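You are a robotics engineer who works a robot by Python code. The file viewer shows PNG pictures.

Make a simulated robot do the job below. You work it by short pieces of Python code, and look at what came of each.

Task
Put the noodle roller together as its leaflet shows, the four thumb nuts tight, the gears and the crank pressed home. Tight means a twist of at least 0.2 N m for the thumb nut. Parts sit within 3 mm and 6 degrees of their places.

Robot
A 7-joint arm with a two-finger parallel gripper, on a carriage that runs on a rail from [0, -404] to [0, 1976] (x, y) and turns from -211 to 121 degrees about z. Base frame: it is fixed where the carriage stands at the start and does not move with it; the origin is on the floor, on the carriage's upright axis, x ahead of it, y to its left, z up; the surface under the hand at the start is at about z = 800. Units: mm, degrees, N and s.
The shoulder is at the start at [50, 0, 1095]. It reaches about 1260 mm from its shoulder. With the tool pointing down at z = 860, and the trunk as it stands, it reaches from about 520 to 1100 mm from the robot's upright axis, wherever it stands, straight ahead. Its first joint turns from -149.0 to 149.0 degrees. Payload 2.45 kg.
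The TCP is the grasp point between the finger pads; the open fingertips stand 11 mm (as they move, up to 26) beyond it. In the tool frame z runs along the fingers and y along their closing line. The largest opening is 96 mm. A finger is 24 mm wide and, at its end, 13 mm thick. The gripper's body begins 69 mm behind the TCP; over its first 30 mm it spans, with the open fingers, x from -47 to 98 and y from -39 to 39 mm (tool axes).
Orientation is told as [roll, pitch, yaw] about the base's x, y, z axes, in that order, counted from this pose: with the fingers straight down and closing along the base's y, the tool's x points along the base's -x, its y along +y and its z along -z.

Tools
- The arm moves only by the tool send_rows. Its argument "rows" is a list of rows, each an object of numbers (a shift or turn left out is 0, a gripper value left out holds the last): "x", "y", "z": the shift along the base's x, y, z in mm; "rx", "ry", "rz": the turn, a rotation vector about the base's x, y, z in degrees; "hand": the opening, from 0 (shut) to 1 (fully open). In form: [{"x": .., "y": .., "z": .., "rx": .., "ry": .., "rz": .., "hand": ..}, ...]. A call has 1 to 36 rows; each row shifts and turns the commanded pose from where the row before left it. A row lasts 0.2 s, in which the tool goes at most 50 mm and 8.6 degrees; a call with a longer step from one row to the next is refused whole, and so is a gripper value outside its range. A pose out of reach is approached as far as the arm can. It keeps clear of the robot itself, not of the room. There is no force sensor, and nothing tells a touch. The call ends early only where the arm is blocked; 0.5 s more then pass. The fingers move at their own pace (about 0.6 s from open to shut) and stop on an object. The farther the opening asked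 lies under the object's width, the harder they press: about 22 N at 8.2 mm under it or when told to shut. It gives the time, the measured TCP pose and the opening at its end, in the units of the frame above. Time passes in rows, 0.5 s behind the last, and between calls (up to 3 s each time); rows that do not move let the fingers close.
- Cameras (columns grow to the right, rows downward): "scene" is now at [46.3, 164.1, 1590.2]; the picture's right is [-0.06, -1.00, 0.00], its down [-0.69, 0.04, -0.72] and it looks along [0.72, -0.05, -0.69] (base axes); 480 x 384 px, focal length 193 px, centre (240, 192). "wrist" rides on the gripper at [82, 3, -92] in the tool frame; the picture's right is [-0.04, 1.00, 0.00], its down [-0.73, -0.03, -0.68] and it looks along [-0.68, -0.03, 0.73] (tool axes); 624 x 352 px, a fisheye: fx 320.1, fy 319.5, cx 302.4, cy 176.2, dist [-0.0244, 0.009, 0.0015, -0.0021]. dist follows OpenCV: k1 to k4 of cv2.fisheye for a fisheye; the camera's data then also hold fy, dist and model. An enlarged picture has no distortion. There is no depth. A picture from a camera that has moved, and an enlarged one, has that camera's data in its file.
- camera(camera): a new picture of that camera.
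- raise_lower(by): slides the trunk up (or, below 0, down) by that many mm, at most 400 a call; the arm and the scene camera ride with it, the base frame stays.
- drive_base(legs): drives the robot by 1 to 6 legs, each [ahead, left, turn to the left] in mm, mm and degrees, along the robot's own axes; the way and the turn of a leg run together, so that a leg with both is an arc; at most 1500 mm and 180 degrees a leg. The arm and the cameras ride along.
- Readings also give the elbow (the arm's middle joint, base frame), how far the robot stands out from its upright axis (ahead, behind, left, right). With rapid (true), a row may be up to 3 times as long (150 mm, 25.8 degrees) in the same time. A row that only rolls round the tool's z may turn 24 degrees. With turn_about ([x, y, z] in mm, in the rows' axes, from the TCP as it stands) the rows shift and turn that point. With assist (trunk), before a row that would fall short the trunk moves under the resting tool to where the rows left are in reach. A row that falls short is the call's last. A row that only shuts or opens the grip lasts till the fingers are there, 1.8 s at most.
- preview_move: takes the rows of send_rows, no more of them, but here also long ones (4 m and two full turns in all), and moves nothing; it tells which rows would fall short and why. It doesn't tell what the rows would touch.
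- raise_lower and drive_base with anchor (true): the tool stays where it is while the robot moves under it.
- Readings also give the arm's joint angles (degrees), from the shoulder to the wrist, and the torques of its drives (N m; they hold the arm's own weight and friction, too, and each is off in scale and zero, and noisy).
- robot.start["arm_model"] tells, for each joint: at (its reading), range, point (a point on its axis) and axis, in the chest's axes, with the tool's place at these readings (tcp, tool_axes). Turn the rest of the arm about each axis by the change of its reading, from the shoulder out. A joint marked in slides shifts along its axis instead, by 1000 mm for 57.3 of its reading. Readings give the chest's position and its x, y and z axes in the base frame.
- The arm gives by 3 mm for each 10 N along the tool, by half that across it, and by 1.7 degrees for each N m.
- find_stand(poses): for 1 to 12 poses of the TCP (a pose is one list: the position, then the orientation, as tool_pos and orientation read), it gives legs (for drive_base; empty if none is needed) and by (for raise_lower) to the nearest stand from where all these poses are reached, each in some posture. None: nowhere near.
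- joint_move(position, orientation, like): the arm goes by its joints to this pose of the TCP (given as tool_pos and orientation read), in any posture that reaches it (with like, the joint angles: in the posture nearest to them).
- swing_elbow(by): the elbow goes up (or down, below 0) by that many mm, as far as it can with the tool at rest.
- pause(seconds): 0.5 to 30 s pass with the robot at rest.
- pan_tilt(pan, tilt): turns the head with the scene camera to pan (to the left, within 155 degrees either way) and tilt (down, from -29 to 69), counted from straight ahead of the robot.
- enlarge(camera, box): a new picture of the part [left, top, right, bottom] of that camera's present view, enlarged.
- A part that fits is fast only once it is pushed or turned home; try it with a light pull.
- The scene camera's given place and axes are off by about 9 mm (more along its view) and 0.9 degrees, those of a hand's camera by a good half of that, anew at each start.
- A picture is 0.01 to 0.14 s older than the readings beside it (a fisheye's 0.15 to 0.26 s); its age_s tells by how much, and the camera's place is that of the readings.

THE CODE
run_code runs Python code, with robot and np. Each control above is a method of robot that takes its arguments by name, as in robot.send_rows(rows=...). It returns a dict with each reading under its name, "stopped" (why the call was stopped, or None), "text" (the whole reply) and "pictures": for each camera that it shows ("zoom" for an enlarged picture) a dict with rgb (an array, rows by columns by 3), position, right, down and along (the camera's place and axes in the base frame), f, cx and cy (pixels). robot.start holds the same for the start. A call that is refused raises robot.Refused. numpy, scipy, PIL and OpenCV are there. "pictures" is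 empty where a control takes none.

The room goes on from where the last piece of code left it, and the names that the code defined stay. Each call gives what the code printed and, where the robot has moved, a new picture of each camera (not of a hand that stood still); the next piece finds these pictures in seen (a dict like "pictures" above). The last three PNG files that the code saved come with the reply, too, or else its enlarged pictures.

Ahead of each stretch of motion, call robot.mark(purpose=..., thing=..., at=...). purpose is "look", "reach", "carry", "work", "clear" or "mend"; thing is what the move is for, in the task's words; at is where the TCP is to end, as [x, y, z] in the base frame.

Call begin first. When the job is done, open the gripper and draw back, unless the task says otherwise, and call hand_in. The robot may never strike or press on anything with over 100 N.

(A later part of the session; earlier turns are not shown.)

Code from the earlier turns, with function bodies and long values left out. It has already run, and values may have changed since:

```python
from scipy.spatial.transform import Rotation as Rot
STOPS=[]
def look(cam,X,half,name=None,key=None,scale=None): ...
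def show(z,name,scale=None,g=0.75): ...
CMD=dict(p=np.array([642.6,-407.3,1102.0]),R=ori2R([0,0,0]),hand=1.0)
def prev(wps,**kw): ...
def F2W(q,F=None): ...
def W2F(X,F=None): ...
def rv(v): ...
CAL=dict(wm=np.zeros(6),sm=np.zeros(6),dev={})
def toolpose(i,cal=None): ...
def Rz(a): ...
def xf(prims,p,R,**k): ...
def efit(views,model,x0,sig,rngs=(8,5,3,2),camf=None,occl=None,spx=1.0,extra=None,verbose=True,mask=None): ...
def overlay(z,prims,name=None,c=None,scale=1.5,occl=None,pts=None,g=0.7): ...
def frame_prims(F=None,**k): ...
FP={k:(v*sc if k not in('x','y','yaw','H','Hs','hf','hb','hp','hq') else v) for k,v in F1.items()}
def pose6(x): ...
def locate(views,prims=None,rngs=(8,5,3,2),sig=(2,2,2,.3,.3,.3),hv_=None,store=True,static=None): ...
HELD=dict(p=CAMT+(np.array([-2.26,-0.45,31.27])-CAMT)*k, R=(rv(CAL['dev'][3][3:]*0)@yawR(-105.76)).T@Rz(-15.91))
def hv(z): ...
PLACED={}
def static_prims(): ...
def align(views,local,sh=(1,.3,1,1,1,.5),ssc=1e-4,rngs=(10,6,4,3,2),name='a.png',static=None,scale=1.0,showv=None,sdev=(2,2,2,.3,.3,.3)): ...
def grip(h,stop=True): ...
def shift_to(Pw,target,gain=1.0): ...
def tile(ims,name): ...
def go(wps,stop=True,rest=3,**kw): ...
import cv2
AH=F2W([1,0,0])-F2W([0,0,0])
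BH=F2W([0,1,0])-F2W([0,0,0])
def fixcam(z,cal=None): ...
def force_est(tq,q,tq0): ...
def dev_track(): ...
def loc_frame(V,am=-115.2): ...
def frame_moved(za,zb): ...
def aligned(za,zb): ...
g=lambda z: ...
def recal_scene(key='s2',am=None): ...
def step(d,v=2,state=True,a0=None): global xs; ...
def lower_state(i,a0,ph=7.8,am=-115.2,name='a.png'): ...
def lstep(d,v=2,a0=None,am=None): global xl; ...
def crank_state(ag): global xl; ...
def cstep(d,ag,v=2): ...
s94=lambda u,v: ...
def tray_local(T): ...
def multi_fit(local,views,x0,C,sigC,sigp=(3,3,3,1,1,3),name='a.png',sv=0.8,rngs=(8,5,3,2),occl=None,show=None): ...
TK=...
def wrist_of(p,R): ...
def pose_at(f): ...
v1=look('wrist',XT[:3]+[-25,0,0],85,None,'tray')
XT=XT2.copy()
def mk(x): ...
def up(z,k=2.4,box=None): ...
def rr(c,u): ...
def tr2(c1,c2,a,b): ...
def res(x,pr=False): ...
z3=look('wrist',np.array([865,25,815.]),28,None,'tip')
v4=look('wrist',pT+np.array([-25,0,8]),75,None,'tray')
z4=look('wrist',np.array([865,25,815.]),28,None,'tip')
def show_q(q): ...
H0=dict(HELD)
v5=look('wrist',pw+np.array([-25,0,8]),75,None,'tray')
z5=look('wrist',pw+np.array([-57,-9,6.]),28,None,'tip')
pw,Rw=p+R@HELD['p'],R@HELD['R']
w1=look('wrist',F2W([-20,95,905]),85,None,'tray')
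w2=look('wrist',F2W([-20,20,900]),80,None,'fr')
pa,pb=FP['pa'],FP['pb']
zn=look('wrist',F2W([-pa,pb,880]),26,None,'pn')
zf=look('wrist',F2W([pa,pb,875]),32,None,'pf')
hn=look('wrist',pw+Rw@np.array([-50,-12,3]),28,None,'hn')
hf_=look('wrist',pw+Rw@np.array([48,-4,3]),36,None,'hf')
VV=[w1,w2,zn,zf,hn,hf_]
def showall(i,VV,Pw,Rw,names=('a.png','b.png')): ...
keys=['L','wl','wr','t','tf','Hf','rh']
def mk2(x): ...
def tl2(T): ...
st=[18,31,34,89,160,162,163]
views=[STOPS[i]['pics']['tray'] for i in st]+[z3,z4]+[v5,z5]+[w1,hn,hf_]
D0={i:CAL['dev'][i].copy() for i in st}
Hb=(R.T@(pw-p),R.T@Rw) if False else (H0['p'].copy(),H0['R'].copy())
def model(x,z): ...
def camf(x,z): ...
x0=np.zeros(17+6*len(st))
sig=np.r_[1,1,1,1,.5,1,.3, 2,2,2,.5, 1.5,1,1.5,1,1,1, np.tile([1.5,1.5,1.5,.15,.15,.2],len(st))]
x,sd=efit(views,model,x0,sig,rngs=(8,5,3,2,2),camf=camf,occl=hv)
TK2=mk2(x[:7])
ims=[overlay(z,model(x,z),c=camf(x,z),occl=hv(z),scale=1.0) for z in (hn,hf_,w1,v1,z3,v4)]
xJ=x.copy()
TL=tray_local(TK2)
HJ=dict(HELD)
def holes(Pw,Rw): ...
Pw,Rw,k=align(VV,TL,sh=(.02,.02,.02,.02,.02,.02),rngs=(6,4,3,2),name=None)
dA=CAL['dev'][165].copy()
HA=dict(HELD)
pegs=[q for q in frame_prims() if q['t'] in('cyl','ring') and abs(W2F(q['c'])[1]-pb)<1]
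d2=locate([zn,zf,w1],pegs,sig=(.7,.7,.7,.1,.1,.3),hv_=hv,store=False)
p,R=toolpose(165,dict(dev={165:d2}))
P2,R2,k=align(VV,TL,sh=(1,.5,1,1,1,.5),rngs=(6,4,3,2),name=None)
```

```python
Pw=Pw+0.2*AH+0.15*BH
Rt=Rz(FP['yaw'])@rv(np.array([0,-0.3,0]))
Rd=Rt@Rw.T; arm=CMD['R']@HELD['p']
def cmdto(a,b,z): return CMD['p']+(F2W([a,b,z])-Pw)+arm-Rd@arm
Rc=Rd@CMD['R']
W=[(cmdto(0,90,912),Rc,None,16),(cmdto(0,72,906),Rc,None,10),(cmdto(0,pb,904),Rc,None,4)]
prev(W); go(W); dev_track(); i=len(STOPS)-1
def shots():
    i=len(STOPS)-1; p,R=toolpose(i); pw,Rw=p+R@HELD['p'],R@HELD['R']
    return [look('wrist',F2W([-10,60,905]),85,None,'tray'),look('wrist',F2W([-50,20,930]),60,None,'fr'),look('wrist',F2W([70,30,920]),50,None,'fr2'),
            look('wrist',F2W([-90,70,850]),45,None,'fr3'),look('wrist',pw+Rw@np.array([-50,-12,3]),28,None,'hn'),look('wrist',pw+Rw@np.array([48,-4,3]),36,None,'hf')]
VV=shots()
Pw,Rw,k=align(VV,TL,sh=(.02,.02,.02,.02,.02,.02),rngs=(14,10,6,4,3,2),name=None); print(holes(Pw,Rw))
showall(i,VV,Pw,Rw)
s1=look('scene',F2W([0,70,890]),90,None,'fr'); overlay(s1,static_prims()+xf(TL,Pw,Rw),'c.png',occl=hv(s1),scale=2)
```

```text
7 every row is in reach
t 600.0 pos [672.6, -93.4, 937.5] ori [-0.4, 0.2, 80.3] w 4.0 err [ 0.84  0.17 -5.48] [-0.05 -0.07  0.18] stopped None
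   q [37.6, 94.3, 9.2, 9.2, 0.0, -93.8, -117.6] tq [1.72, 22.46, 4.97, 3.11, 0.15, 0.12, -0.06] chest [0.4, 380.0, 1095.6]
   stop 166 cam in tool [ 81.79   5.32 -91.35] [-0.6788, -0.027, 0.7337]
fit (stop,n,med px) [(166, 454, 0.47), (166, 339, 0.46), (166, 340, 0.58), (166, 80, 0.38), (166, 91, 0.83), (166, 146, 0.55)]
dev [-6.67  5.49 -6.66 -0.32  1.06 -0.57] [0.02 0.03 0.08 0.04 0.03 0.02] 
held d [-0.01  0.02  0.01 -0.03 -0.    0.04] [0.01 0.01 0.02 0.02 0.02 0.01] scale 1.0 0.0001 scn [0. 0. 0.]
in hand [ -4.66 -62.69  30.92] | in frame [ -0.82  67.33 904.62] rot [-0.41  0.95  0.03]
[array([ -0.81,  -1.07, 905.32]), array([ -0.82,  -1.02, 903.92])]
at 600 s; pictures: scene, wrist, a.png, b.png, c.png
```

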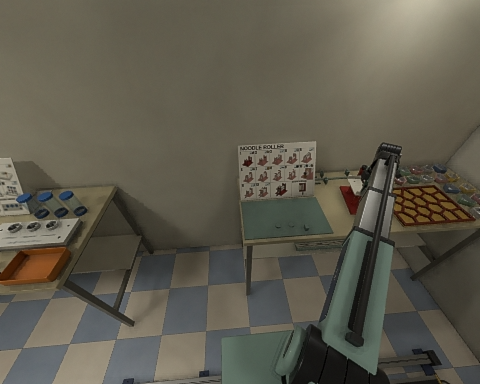

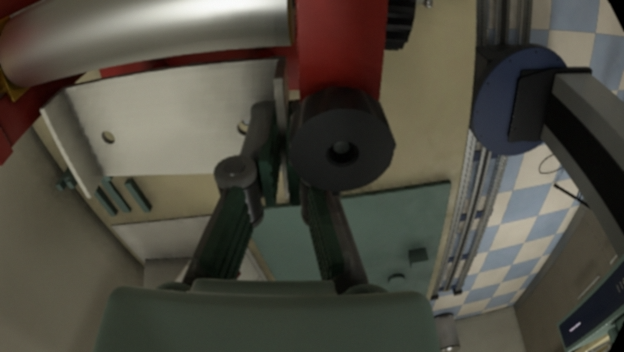

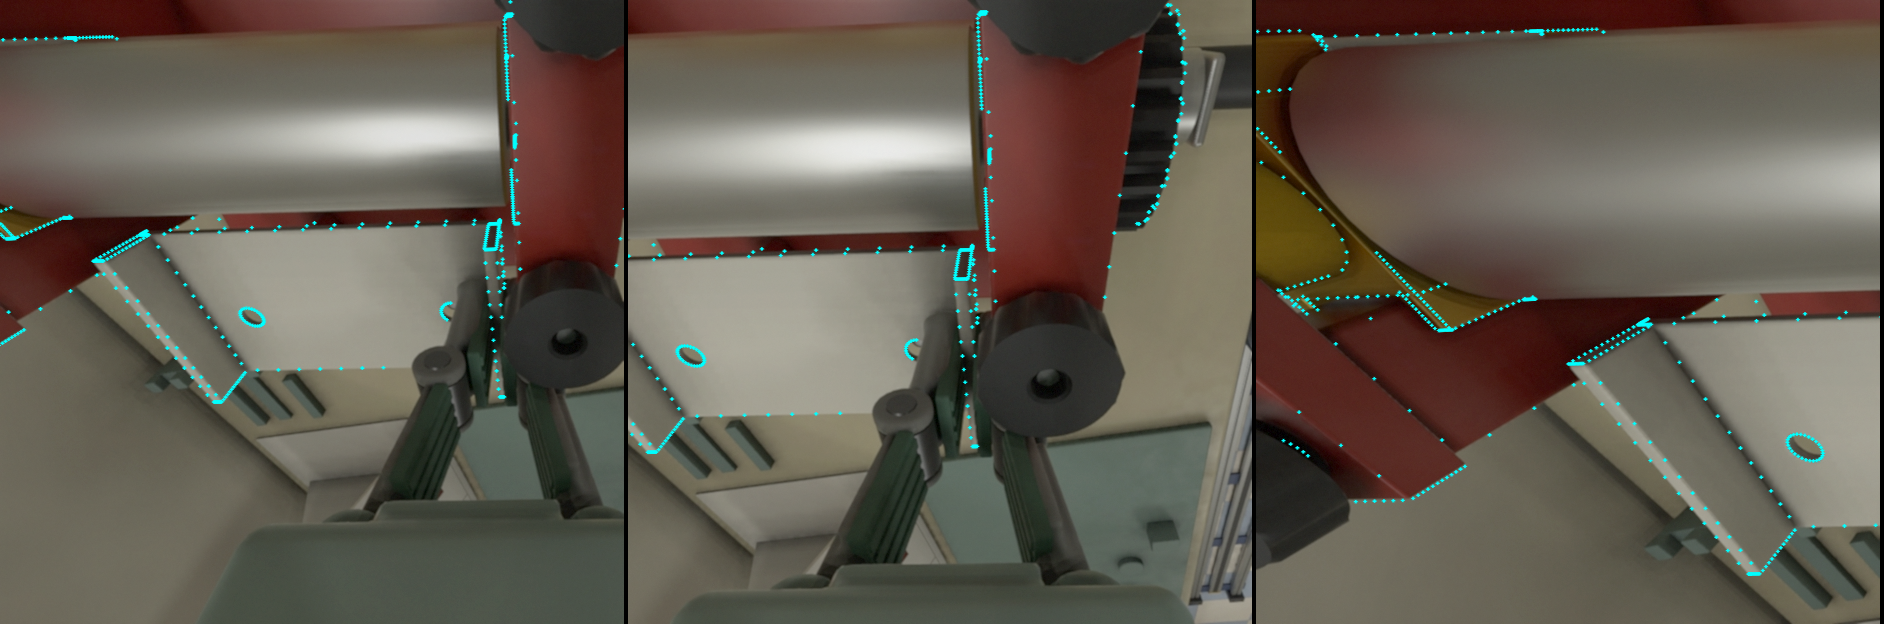

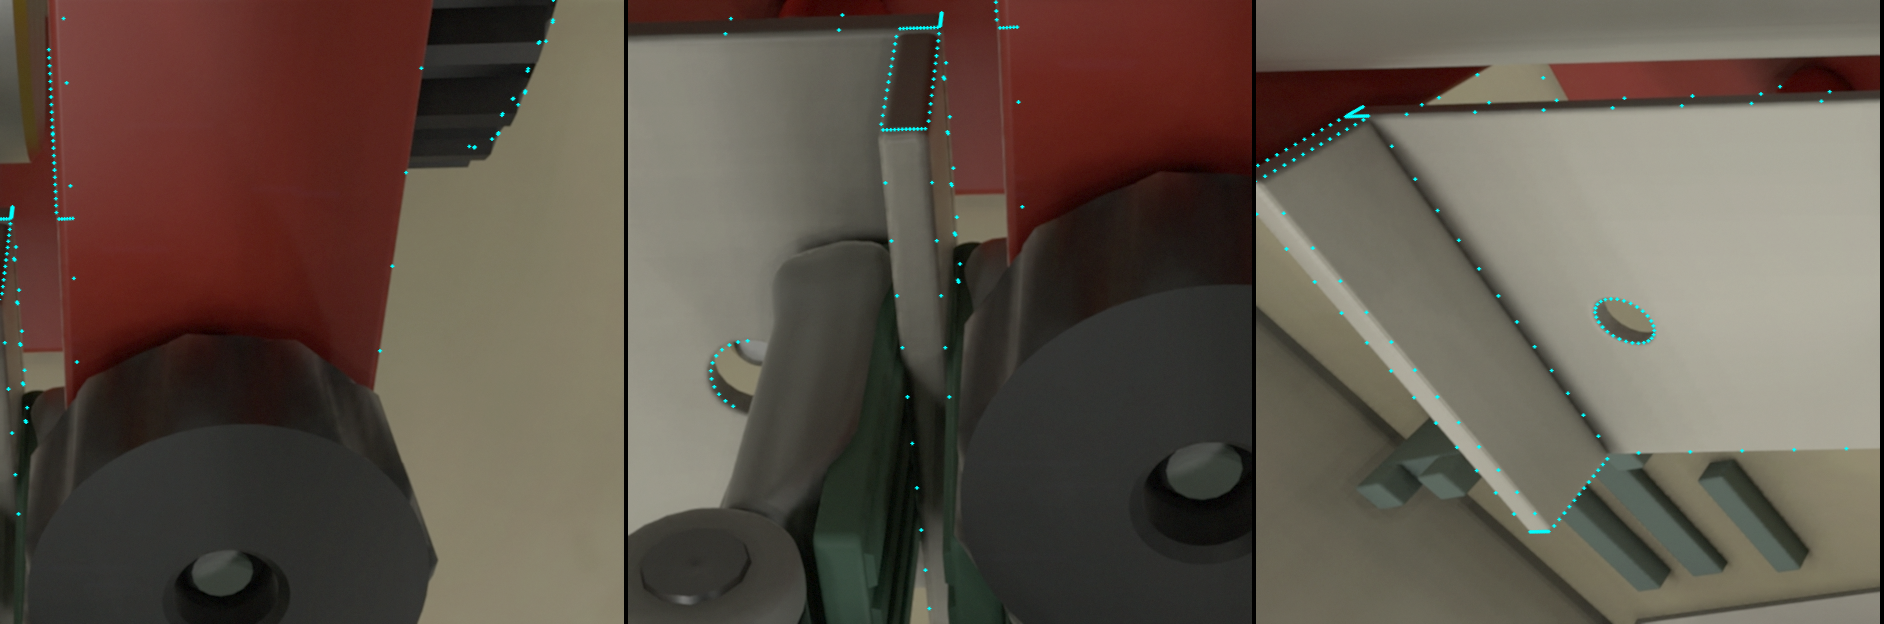

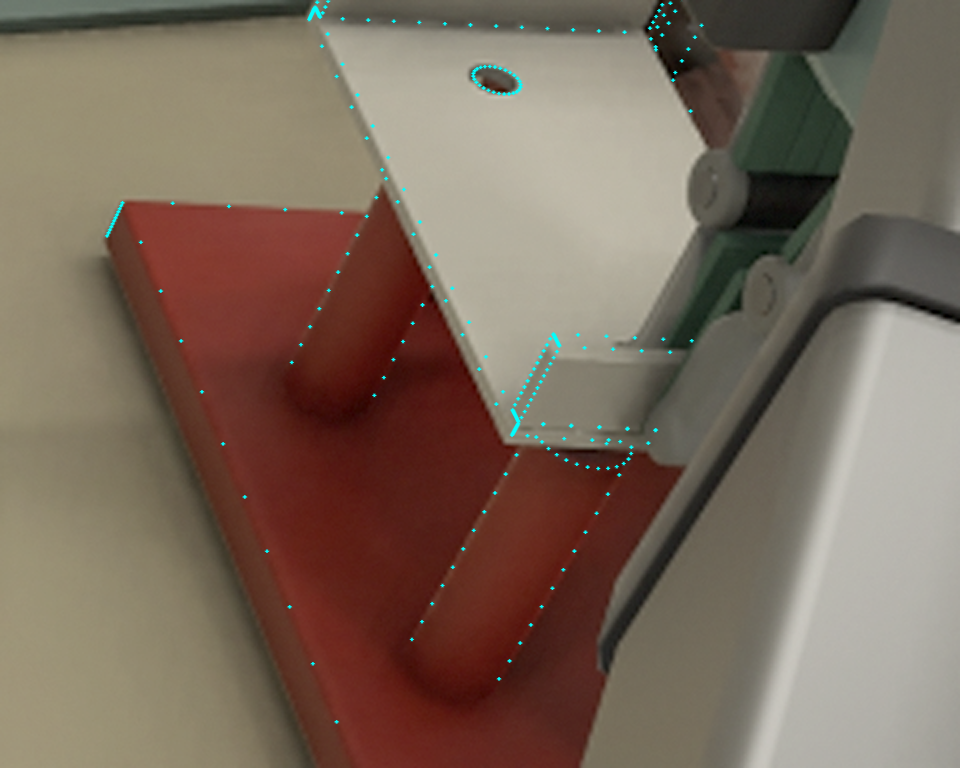

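```python
HELD.update(HA); dev_track(); i=166
er=lambda j: Rot.from_matrix(STOPS[j]['R']@STOPS[j]['cmdR'].T).as_rotvec(degrees=True)
print(er(165),er(166))
dT=CAL['dev'][i].copy(); dT[3:]+=0.6*(er(166)-er(165)); CAL['dev'][i]=dT.copy()
p,R=toolpose(i); print('tracked',holes(p+R@HELD['p'],R@HELD['R']))
STF=frame_prims()+[dict(q,use=False) for v in PLACED.values() for q in v]
Pw,Rw,k=align(VV[:3]+VV[4:]+[s1],TL,sh=(.02,.02,.02,.02,.02,.02),rngs=(8,6,4,3,2),name=None,static=STF,sdev=(1,1,1,.05,.05,.15)); print(holes(Pw,Rw))
zh=look('wrist',Pw+Rw@np.array([-pa,0,0]),14,None,'hn2'); zg=look('wrist',Pw+Rw@np.array([pa,0,0]),16,None,'hf2')
pins=[dict(q,solid=False) for q in pegs if W2F(q['c'])[2]>885]
rings=[q for q in xf(TL,Pw,Rw) if q['t']=='ring']
tile([overlay(z,pins+rings,occl=[],scale=1.2) for z in (zh,zg)],'a.png')
M=STF+xf(TL,Pw,Rw); tile([overlay(z,M,occl=hv(z),scale=1.0) for z in (VV[0],VV[2],VV[1])],'b.png')
```

```text
[0.07 0.34 0.19] [-0.05 -0.07  0.18]
tracked [array([  0.42,  -1.88, 903.51]), array([  0.41,  -1.89, 904.33])]
fit (stop,n,med px) [(166, 272, 0.41), (166, 188, 0.4), (166, 159, 0.42), (166, 89, 0.88), (166, 148, 0.59), (166, 245, 0.43)]
dev [-7.44  5.56 -9.69 -0.17 -0.45 -0.5 ] [0.2  0.15 0.29 0.04 0.04 0.07] 
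held d [-0.01  0.01  0.01 -0.02 -0.    0.02] [0.01 0.01 0.02 0.02 0.02 0.01] scale 1.0 0.0001 scn [ 0.05 -0.02 -0.06]
in hand [ -4.66 -62.69  30.92] | in frame [ -0.8   67.56 903.21] rot [-0.01 -0.51  0.12]
[array([ -0.8 ,  -0.91, 902.84]), array([ -0.8 ,  -0.74, 903.58])]
at 600 s; pictures: a.png, b.png
```

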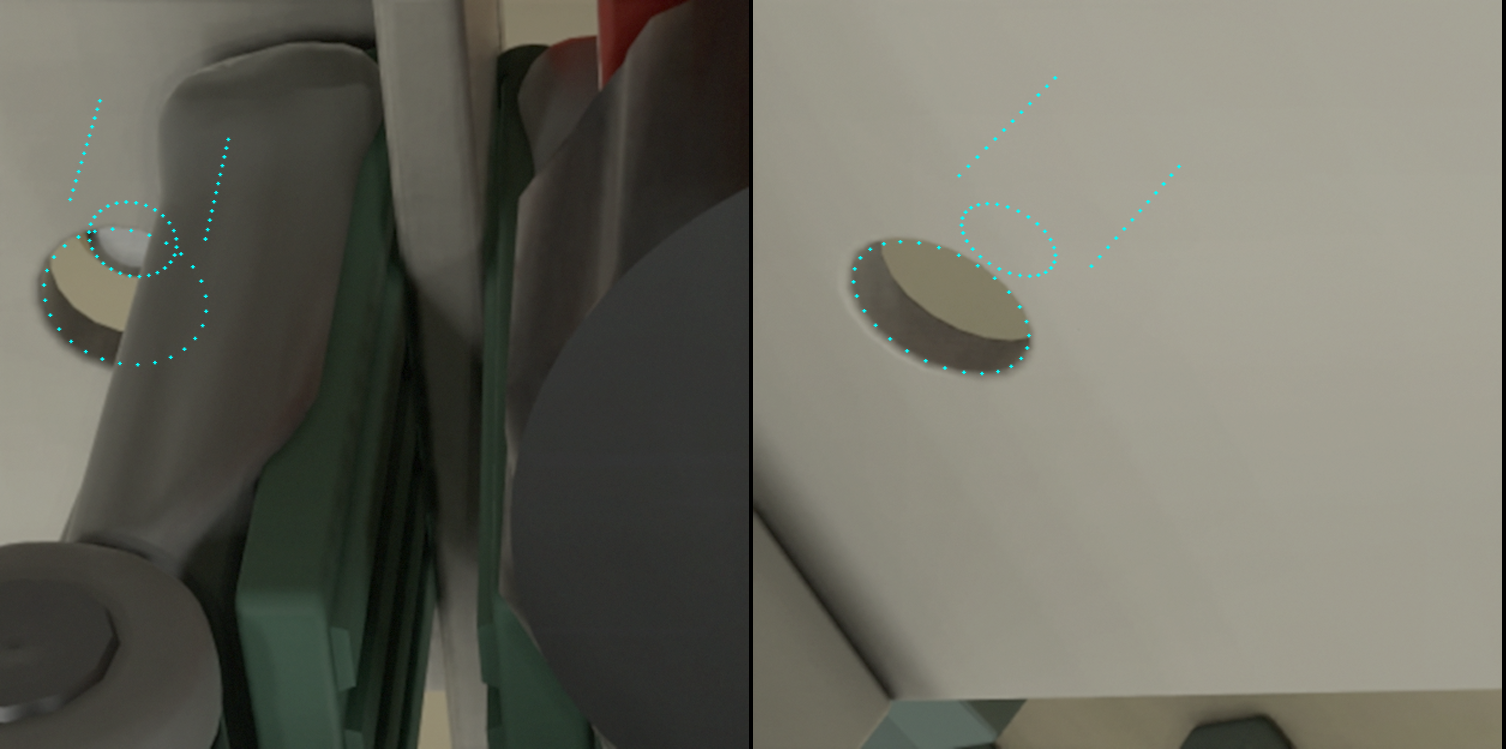

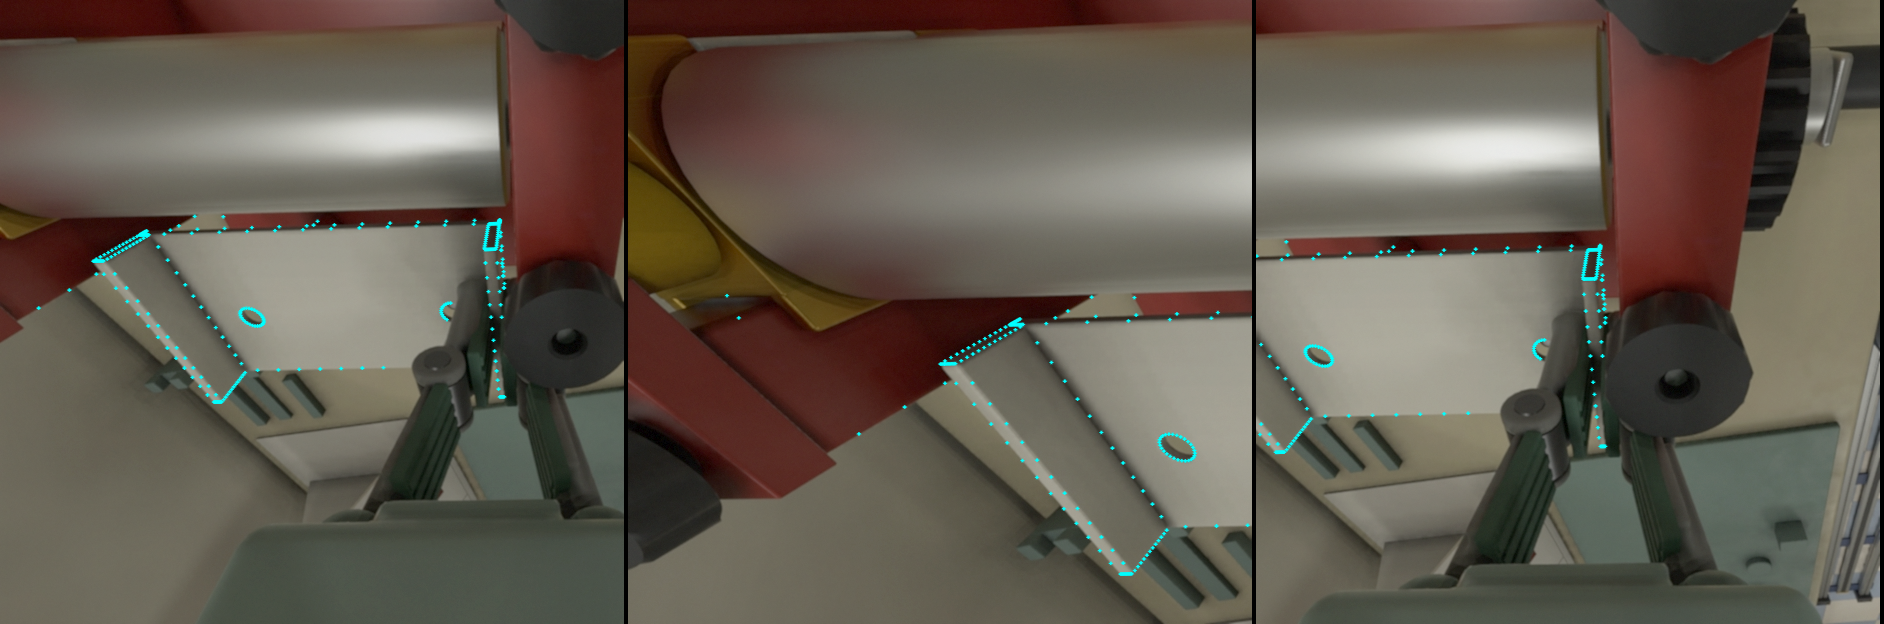

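```python
Pw0=Pw.copy(); T=F2W([0.1,pb+0.05,0])
go([(shift_to(Pw,np.r_[T[:2],900.5]),CMD['R'],None,2.0),(shift_to(Pw,np.r_[T[:2],891.5]),CMD['R'],None,3.0)]); dev_track(); i=len(STOPS)-1
p,R=toolpose(i); print('tracked',holes(p+R@HELD['p'],R@HELD['R']))
VV=shots(); s1=look('scene',F2W([0,70,890]),90,None,'fr')
Pw,Rw,k=align(VV[:3]+VV[4:]+[s1],TL,sh=(.3,.3,.5,.5,.5,.3),rngs=(8,6,4,3,2),name=None,static=STF,sdev=(1,1,1,.05,.05,.15)); print(holes(Pw,Rw))
zh=look('wrist',Pw+Rw@np.array([-pa,0,0]),14,None,'hn2'); zg=look('wrist',Pw+Rw@np.array([pa,0,0]),16,None,'hf2')
rings=[q for q in xf(TL,Pw,Rw) if q['t']=='ring']
tile([overlay(z,pins+rings,occl=[],scale=1.2) for z in (zh,zg)],'a.png'); overlay(s1,STF+xf(TL,Pw,Rw),'c.png',occl=hv(s1),scale=2)
```

```text
t 602.1 pos [673.3, -92.7, 924.9] ori [-0.4, 0.2, 80.2] w 4.0 err [ 0.49  0.18 -6.37] [-0.05 -0.07  0.08] stopped None
   q [37.4, 93.4, 9.2, 9.2, 0.0, -93.0, -117.4] tq [1.74, 23.25, 5.11, 2.81, 0.24, 0.07, -0.08] chest [0.4, 380.0, 1095.6]
   stop 167 cam in tool [ 80.98   4.5  -93.15] [-0.6774, -0.0278, 0.7352]
tracked [array([ -0.24,  -0.09, 890.24]), array([ -0.24,   0.08, 890.98])]
fit (stop,n,med px) [(167, 323, 0.43), (167, 250, 0.46), (167, 184, 0.41), (167, 105, 0.74), (167, 163, 0.58), (167, 269, 0.54)]
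dev [ -7.     5.96 -10.24  -0.16  -0.44  -0.49] [0.07 0.1  0.12 0.05 0.04 0.05] 
held d [ 0.04  0.14 -0.05  0.06 -0.14  0.1 ] [0.04 0.04 0.09 0.06 0.08 0.03] scale 1.0 0.0001 scn [ 0.05 -0.01 -0.05]
in hand [ -4.62 -62.55  30.87] | in frame [  0.31  68.88 891.  ] rot [ 0.14 -0.56  0.03]
[array([  0.31,   0.48, 890.58]), array([  0.31,   0.52, 891.41])]
at 602 s; pictures: scene, wrist, a.png, c.png
```

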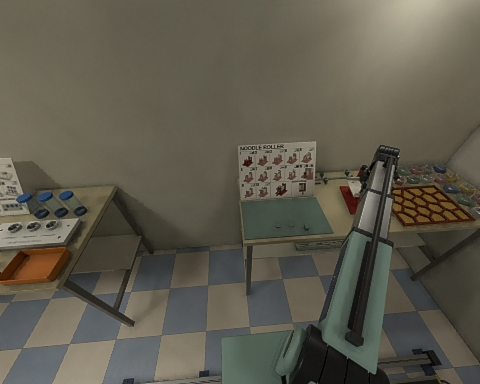

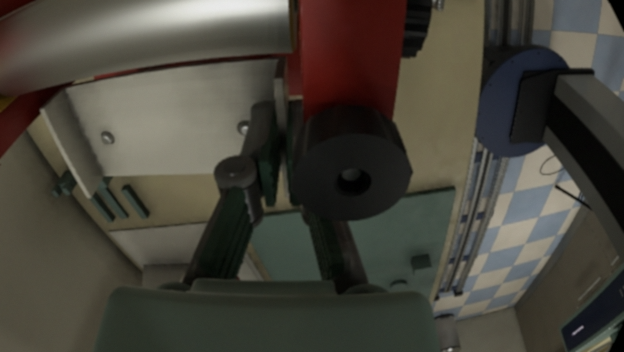

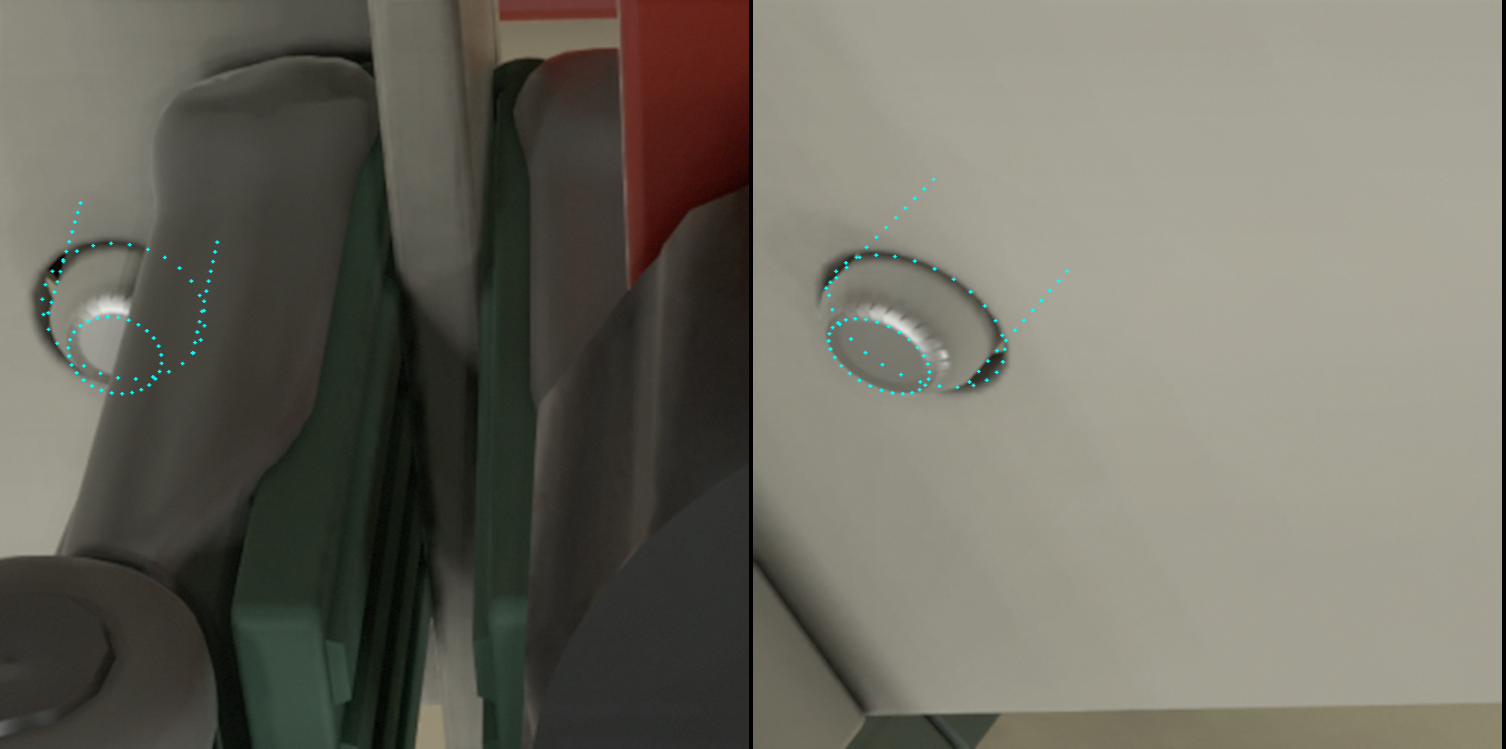

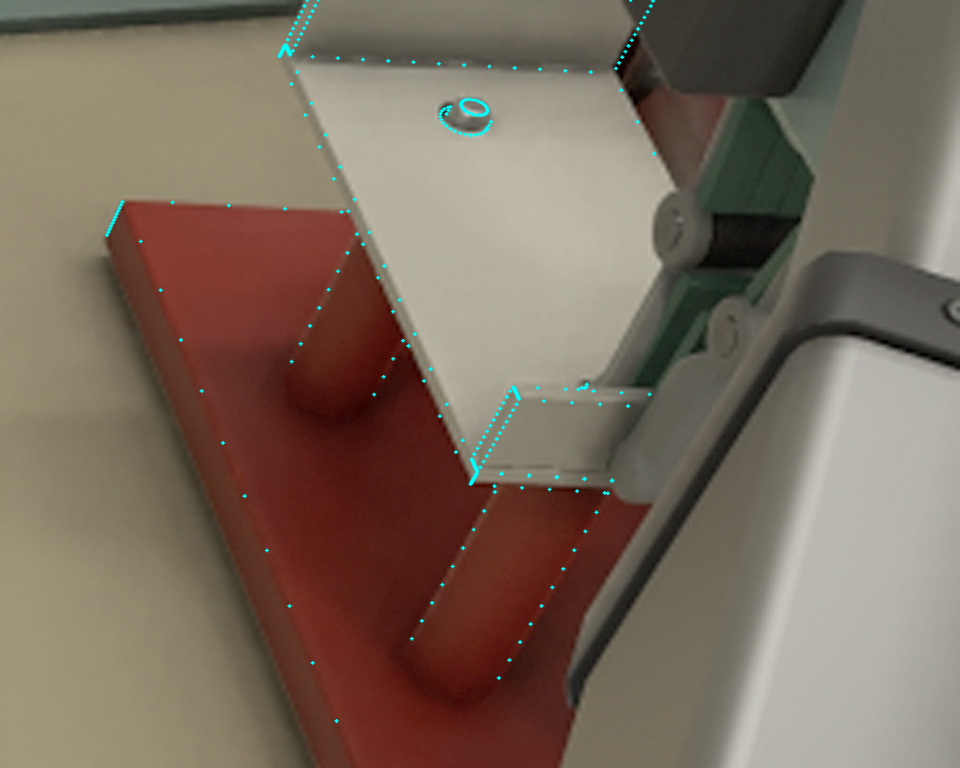

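```python
T=F2W([0.0,pb+0.3,0]); tq0=np.array(STOPS[-1]['tq'])
go([(shift_to(Pw,np.r_[T[:2],884.4]),CMD['R'],None,2.4)]); dev_track(); i=len(STOPS)-1
p,R=toolpose(i); print('tracked',holes(p+R@HELD['p'],R@HELD['R']),force_est(STOPS[-1]['tq'],STOPS[-1]['q'],tq0))
VV=shots(); s1=look('scene',F2W([0,70,890]),90,None,'fr')
Pw,Rw,k=align(VV[:3]+VV[4:]+[s1],TL,sh=(.3,.3,.5,.5,.5,.3),rngs=(8,6,4,3,2),name=None,static=STF,sdev=(1,1,1,.05,.05,.15)); print(holes(Pw,Rw))
zh=look('wrist',Pw+Rw@np.array([-pa,0,0]),14,None,'hn2'); zg=look('wrist',Pw+Rw@np.array([pa,0,0]),16,None,'hf2')
rings=[q for q in xf(TL,Pw,Rw) if q['t']=='ring']
tile([overlay(z,pins+rings,occl=[],scale=1.2) for z in (zh,zg)],'a.png'); overlay(s1,STF+xf(TL,Pw,Rw),'c.png',occl=hv(s1),scale=2)
```

```text
t 603.8 pos [673.4, -92.1, 918.9] ori [-0.4, 0.2, 80.3] w 4.0 err [ 0.94  0.92 -5.77] [-0.05 -0.07  0.18] stopped None
   q [37.5, 93.0, 9.2, 9.2, 0.0, -92.5, -117.5] tq [1.02, 23.0, 3.23, 2.4, 0.15, 0.09, 0.01] chest [0.4, 380.0, 1095.6]
   stop 168 cam in tool [ 82.83   4.83 -92.35] [-0.6787, -0.0263, 0.7339]
tracked [array([  0.3 ,   1.09, 884.58]), array([  0.3 ,   1.13, 885.41])] [-0.22  0.16 -0.34]
fit (stop,n,med px) [(168, 289, 0.47), (168, 256, 0.5), (168, 177, 0.48), (168, 88, 0.48), (168, 146, 0.38), (168, 290, 0.55)]
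dev [-7.96  5.56 -8.8  -0.17 -0.47 -0.2 ] [0.07 0.11 0.12 0.05 0.04 0.05] 
held d [-0.38 -0.2  -0.14 -0.26  0.34  0.13] [0.04 0.04 0.08 0.06 0.07 0.03] scale 1.0 0.0001 scn [-0.03  0.02  0.02]
in hand [ -5.   -62.75  30.73] | in frame [ -0.7   68.81 886.  ] rot [-0.2  -0.32  0.18]
[array([ -0.69,   0.3 , 885.77]), array([ -0.7 ,   0.57, 886.24])]
at 604 s; pictures: scene, wrist, a.png, c.png
```

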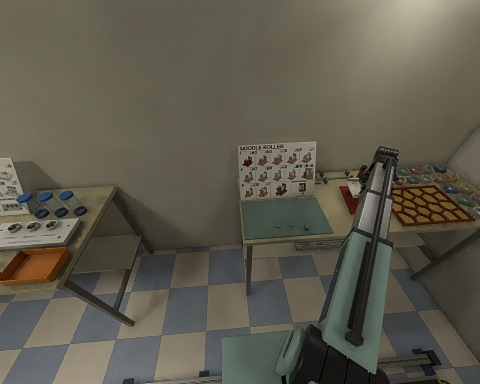

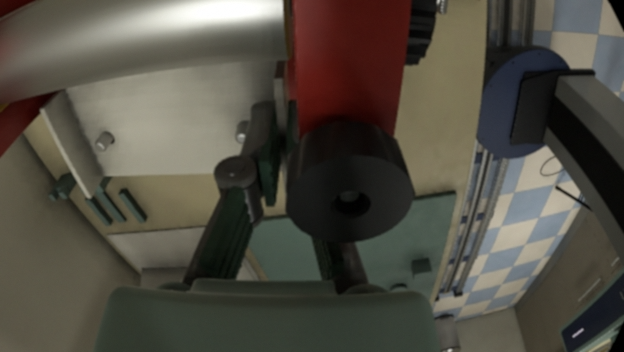

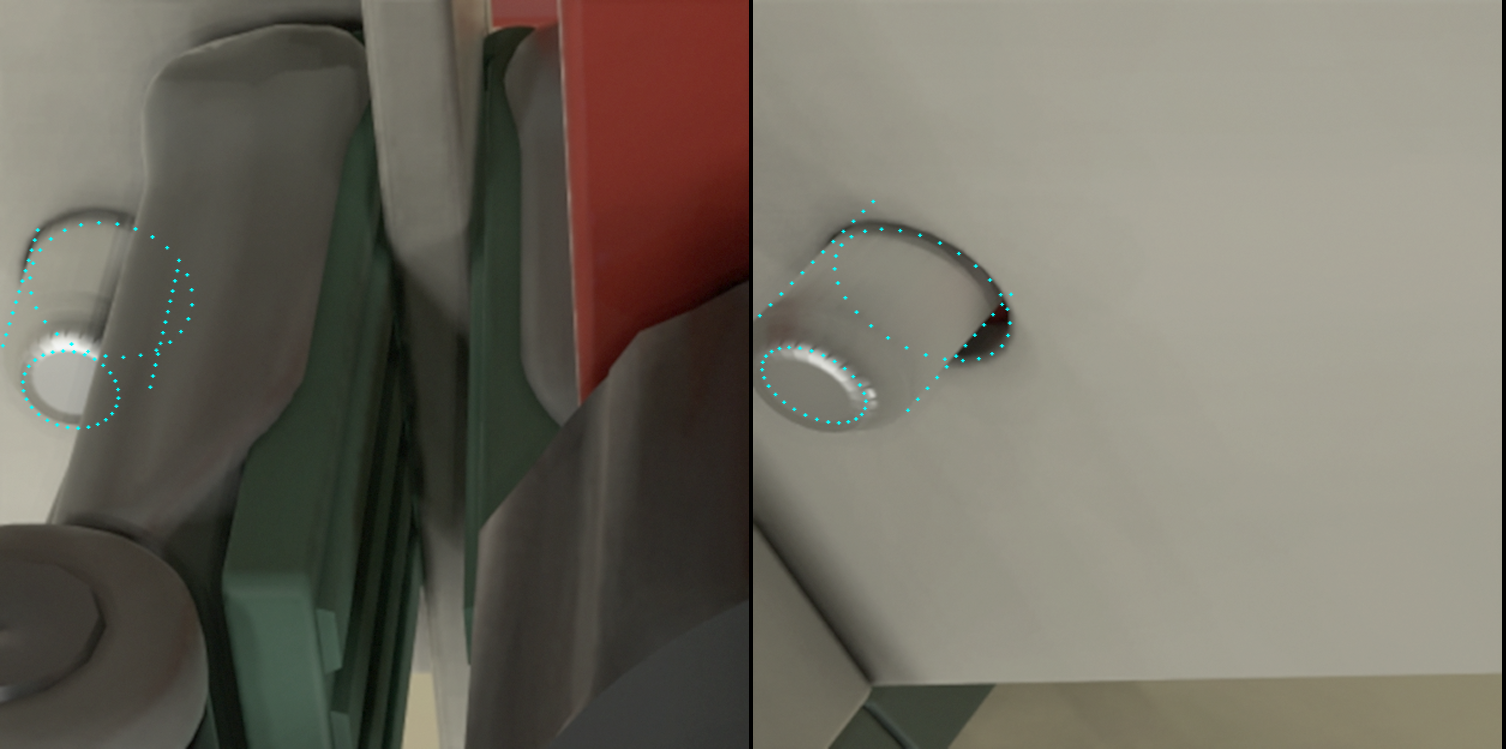

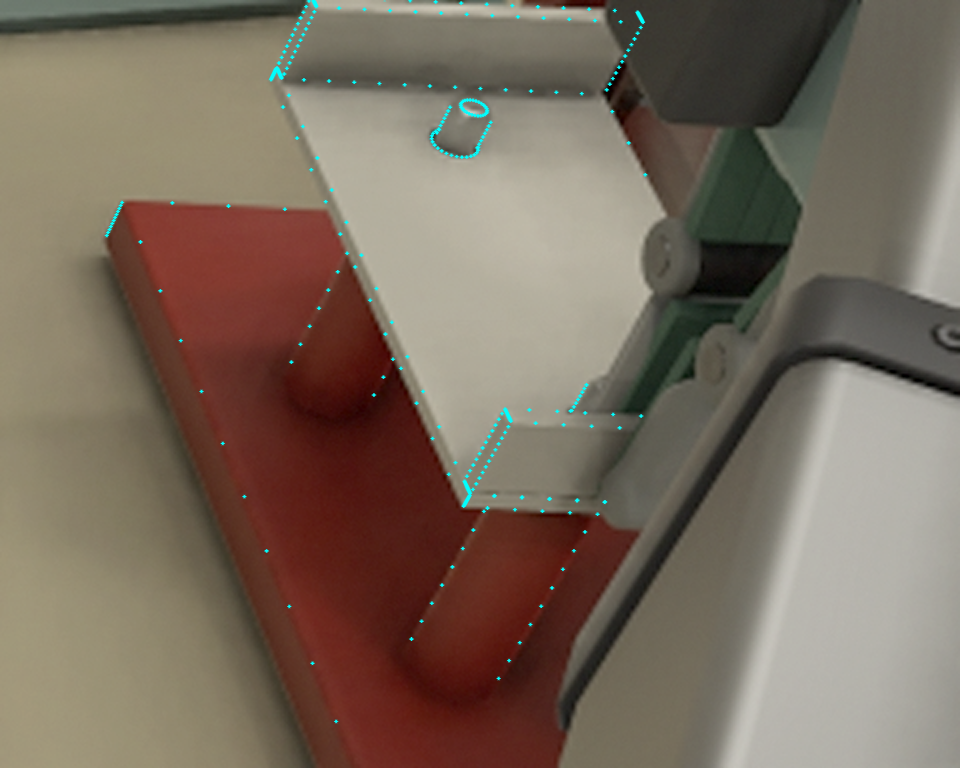

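```python
robot.mark(purpose='clear',thing='tray',at=[float(v) for v in CMD['p']+np.array([0,0,32])])
grip(0.077); i=len(STOPS)-1
zh=look('wrist',Pw+Rw@np.array([-pa-10,-3,3]),22,None,'hn2'); zg=look('wrist',Pw+Rw@np.array([pa,0,0]),16,None,'hf2')
rings=[q for q in xf(TL,Pw,Rw) if q['t']=='ring']
tile([overlay(z,pins+rings,occl=[],scale=1.2) for z in (zh,zg)],'a.png'); print(force_est(STOPS[-1]['tq'],STOPS[-1]['q'],tq0))
```

```text
t 604.6 pos [673.4, -92.0, 919.0] ori [-0.4, 0.2, 80.3] w 8.0 err [ 0.94  1.02 -5.67] [-0.05 -0.07  0.18] stopped None
   q [37.5, 93.0, 9.2, 9.2, 0.0, -92.5, -117.5] tq [0.8, 22.85, 4.39, 1.54, 0.17, 0.19, -0.03] chest [0.3, 380.0, 1095.6]
   stop 169
[ 0.19  0.13 -0.63]
at 605 s; pictures: scene, wrist, a.png
```

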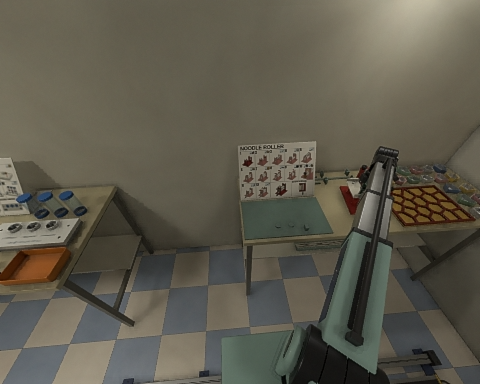

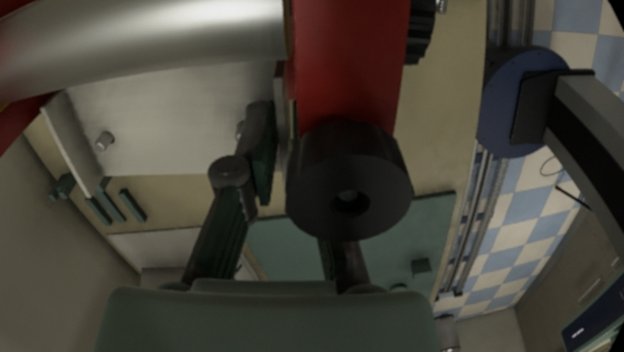

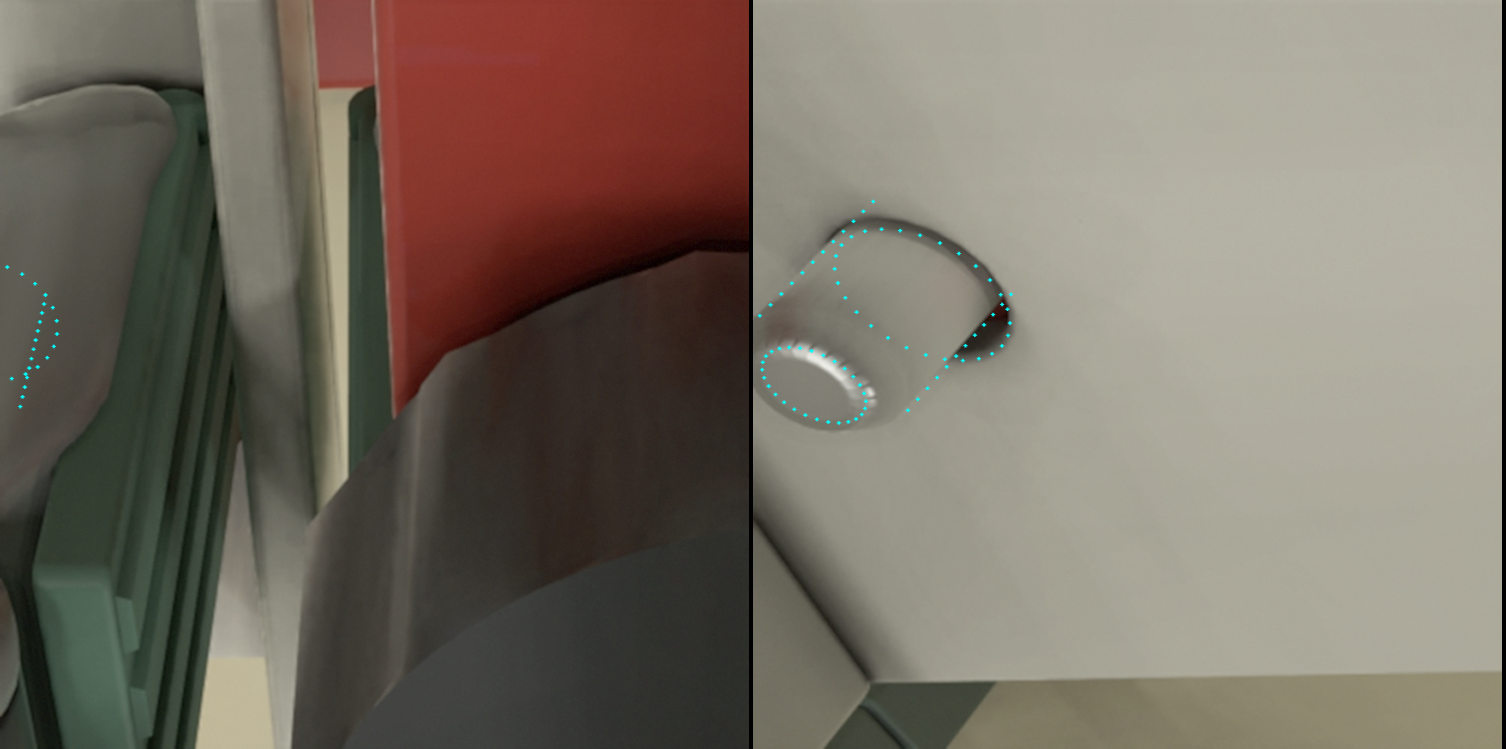

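```python
p0=CMD['p'].copy()
robot.mark(purpose='clear',thing='tray',at=[float(v) for v in p0+np.array([0,0,62])])
go([(p0+np.array([0,0,12]),CMD['R'],None,5),(p0+np.array([0,0,26]),CMD['R'],None,9),(p0+np.array([0,0,62])+4*BH,CMD['R'],0.25,18)]); dev_track(); i=len(STOPS)-1
VV=[look('wrist',F2W([-10,60,905]),85,None,'tray'),look('wrist',F2W([-42,68,890]),30,None,'hn'),look('wrist',F2W([42,68,890]),34,None,'hf')]; s1=look('scene',F2W([0,70,890]),90,None,'fr')
x0=np.r_[F2W([0,pb,885]),0,0,FP['yaw']]
def model(x,z): return STF+xf(TL,*pose6(x0+x[6:12]))
d0=CAL['dev'][i].copy()
camf=lambda x,z: fixcam(z,dict(CAL,dev={i:d0+x[:6]}))
x,sd=efit(VV+[s1],model,np.zeros(12),np.r_[2,2,2,.2,.2,.3,1,1,3,2,2,1],rngs=(10,8,5,3,2),camf=camf,occl=hv)
CAL['dev'][i]=d0+x[:6]; print(x,sd); print('tray',W2F((x0+x[6:12])[:3]),x[9:12])
tile([overlay(z,model(x,z),occl=hv(z),scale=1.0) for z in VV],'a.png'); show(s1,'b.png',2)
```

```text
t 606.9 pos [672.9, -88.5, 979.6] ori [-0.4, 0.3, 80.3] w 24.0 err [-0.29  0.58 -7.07] [-0.15 -0.05  0.18] stopped None
   q [37.2, 97.4, 9.3, 9.3, 0.0, -96.9, -117.2] tq [1.51, 21.19, 6.85, 5.02, 0.18, -0.05, -0.15] chest [0.4, 380.0, 1095.6]
   stop 170 cam in tool [ 80.84   1.74 -93.49] [-0.679, -0.0289, 0.7336]
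fit (stop,n,med px) [(170, 367, 0.72), (170, 106, 0.82), (170, 120, 0.71), (170, 365, 0.57)]
[ 1.23 -0.51  2.84  0.06  0.41 -0.16 -0.15  0.58  0.55 -0.09 -0.18  0.07] [0.14 0.21 0.19 0.13 0.1  0.05 0.05 0.04 0.07 0.15 0.08 0.05]
tray [ -0.26  68.92 885.55] [-0.09 -0.18  0.07]
at 607 s; pictures: scene, wrist, a.png, b.png
```

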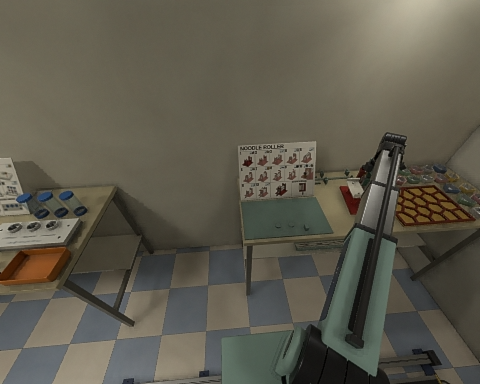

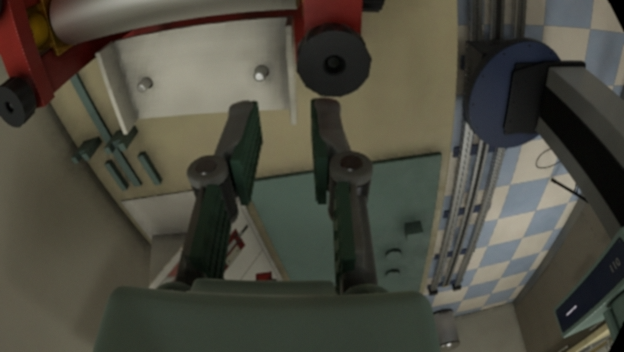

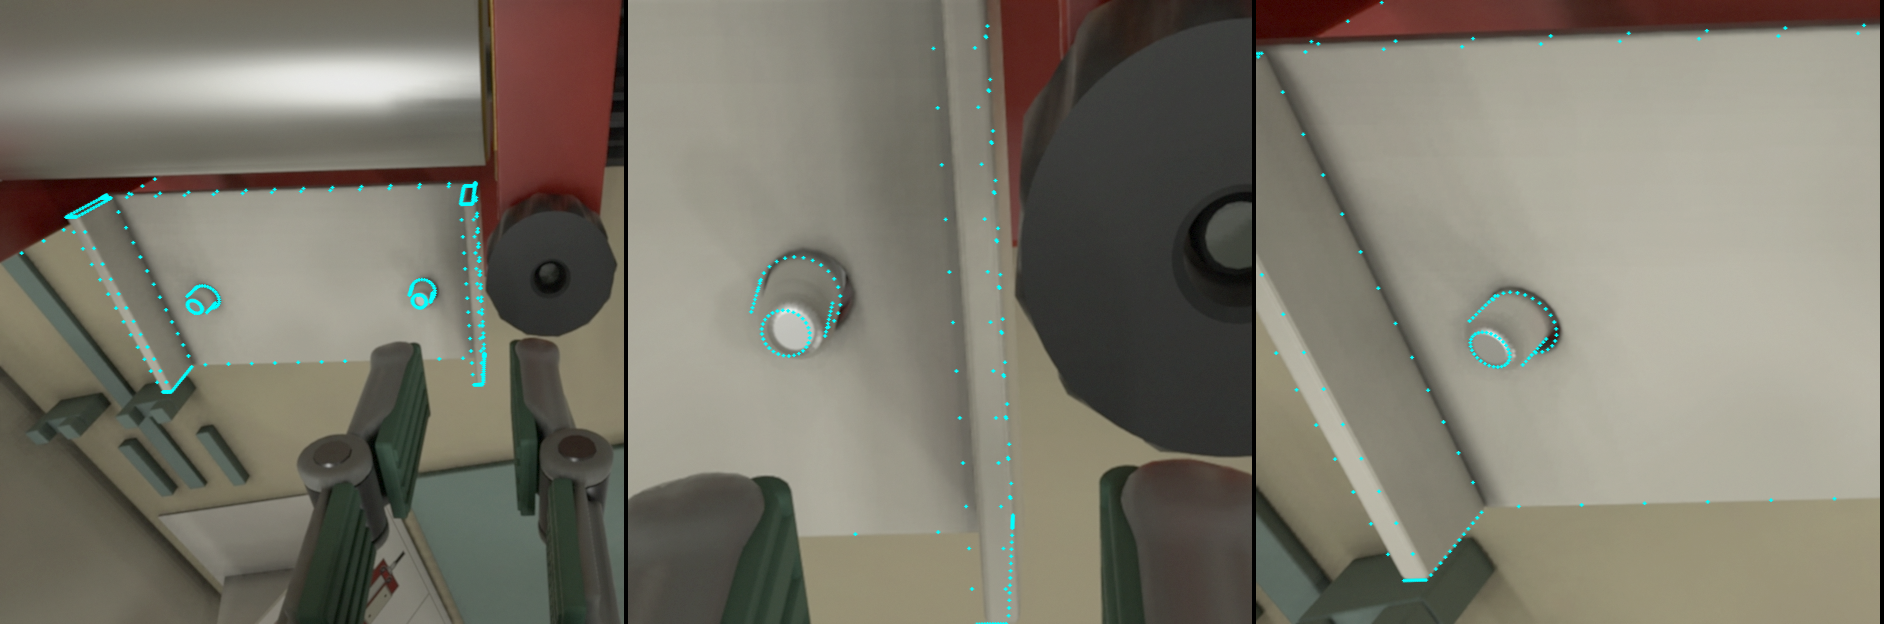

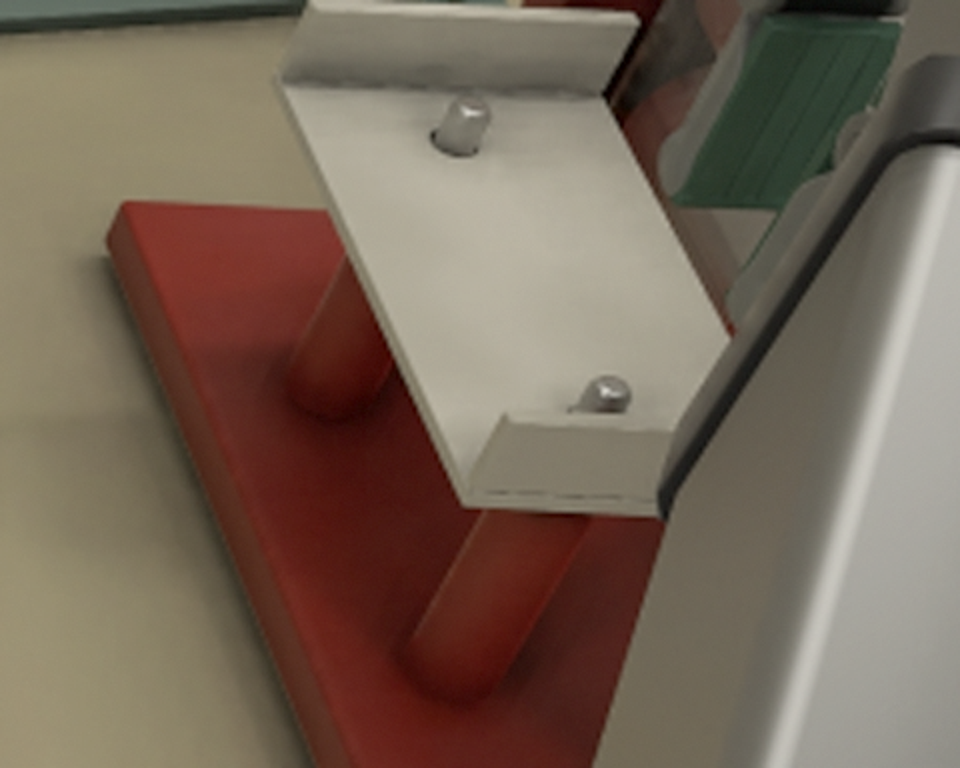

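```python
p0=CMD['p'].copy(); pe=np.array([600,140,1040.])
robot.mark(purpose='clear',thing='noodle roller',at=[float(v) for v in pe])
W=[(p0+np.array([-2,30,26]),CMD['R'],0.3,22),(p0*0.4+pe*0.6+np.array([0,0,12]),CMD['R'],0.9,40),(pe,CMD['R'],1.0,26)]
prev(W); go(W)
a=look('scene',F2W([-20,10,880]),175,None,'all'); show(a,'a.png',2.4)
b=look('scene',F2W([-125,0,875]),80,None,'gear'); show(b,'b.png',2.4)
c=robot.enlarge(camera='scene',box=[232,135,322,207])['pictures']['zoom']; show(c,'c.png',3)
```

```text
11 every row is in reach
t 609.8 pos [601.1, 141.3, 1035.0] ori [-0.4, 0.3, 80.2] w 95.3 err [ 1.1  1.3 -5. ] [-0.15 -0.05  0.08] stopped None
   q [23.7, 104.7, 4.5, 4.5, -0.2, -104.3, -103.7] tq [1.21, 16.25, 11.87, 8.55, 0.09, -0.02, -0.03] chest [0.4, 380.0, 1095.6]
   stop 171 cam in tool [ 81.16   5.21 -92.71] [-0.6766, -0.0263, 0.7359]
at 610 s; pictures: scene, wrist, a.png, b.png, c.png
```

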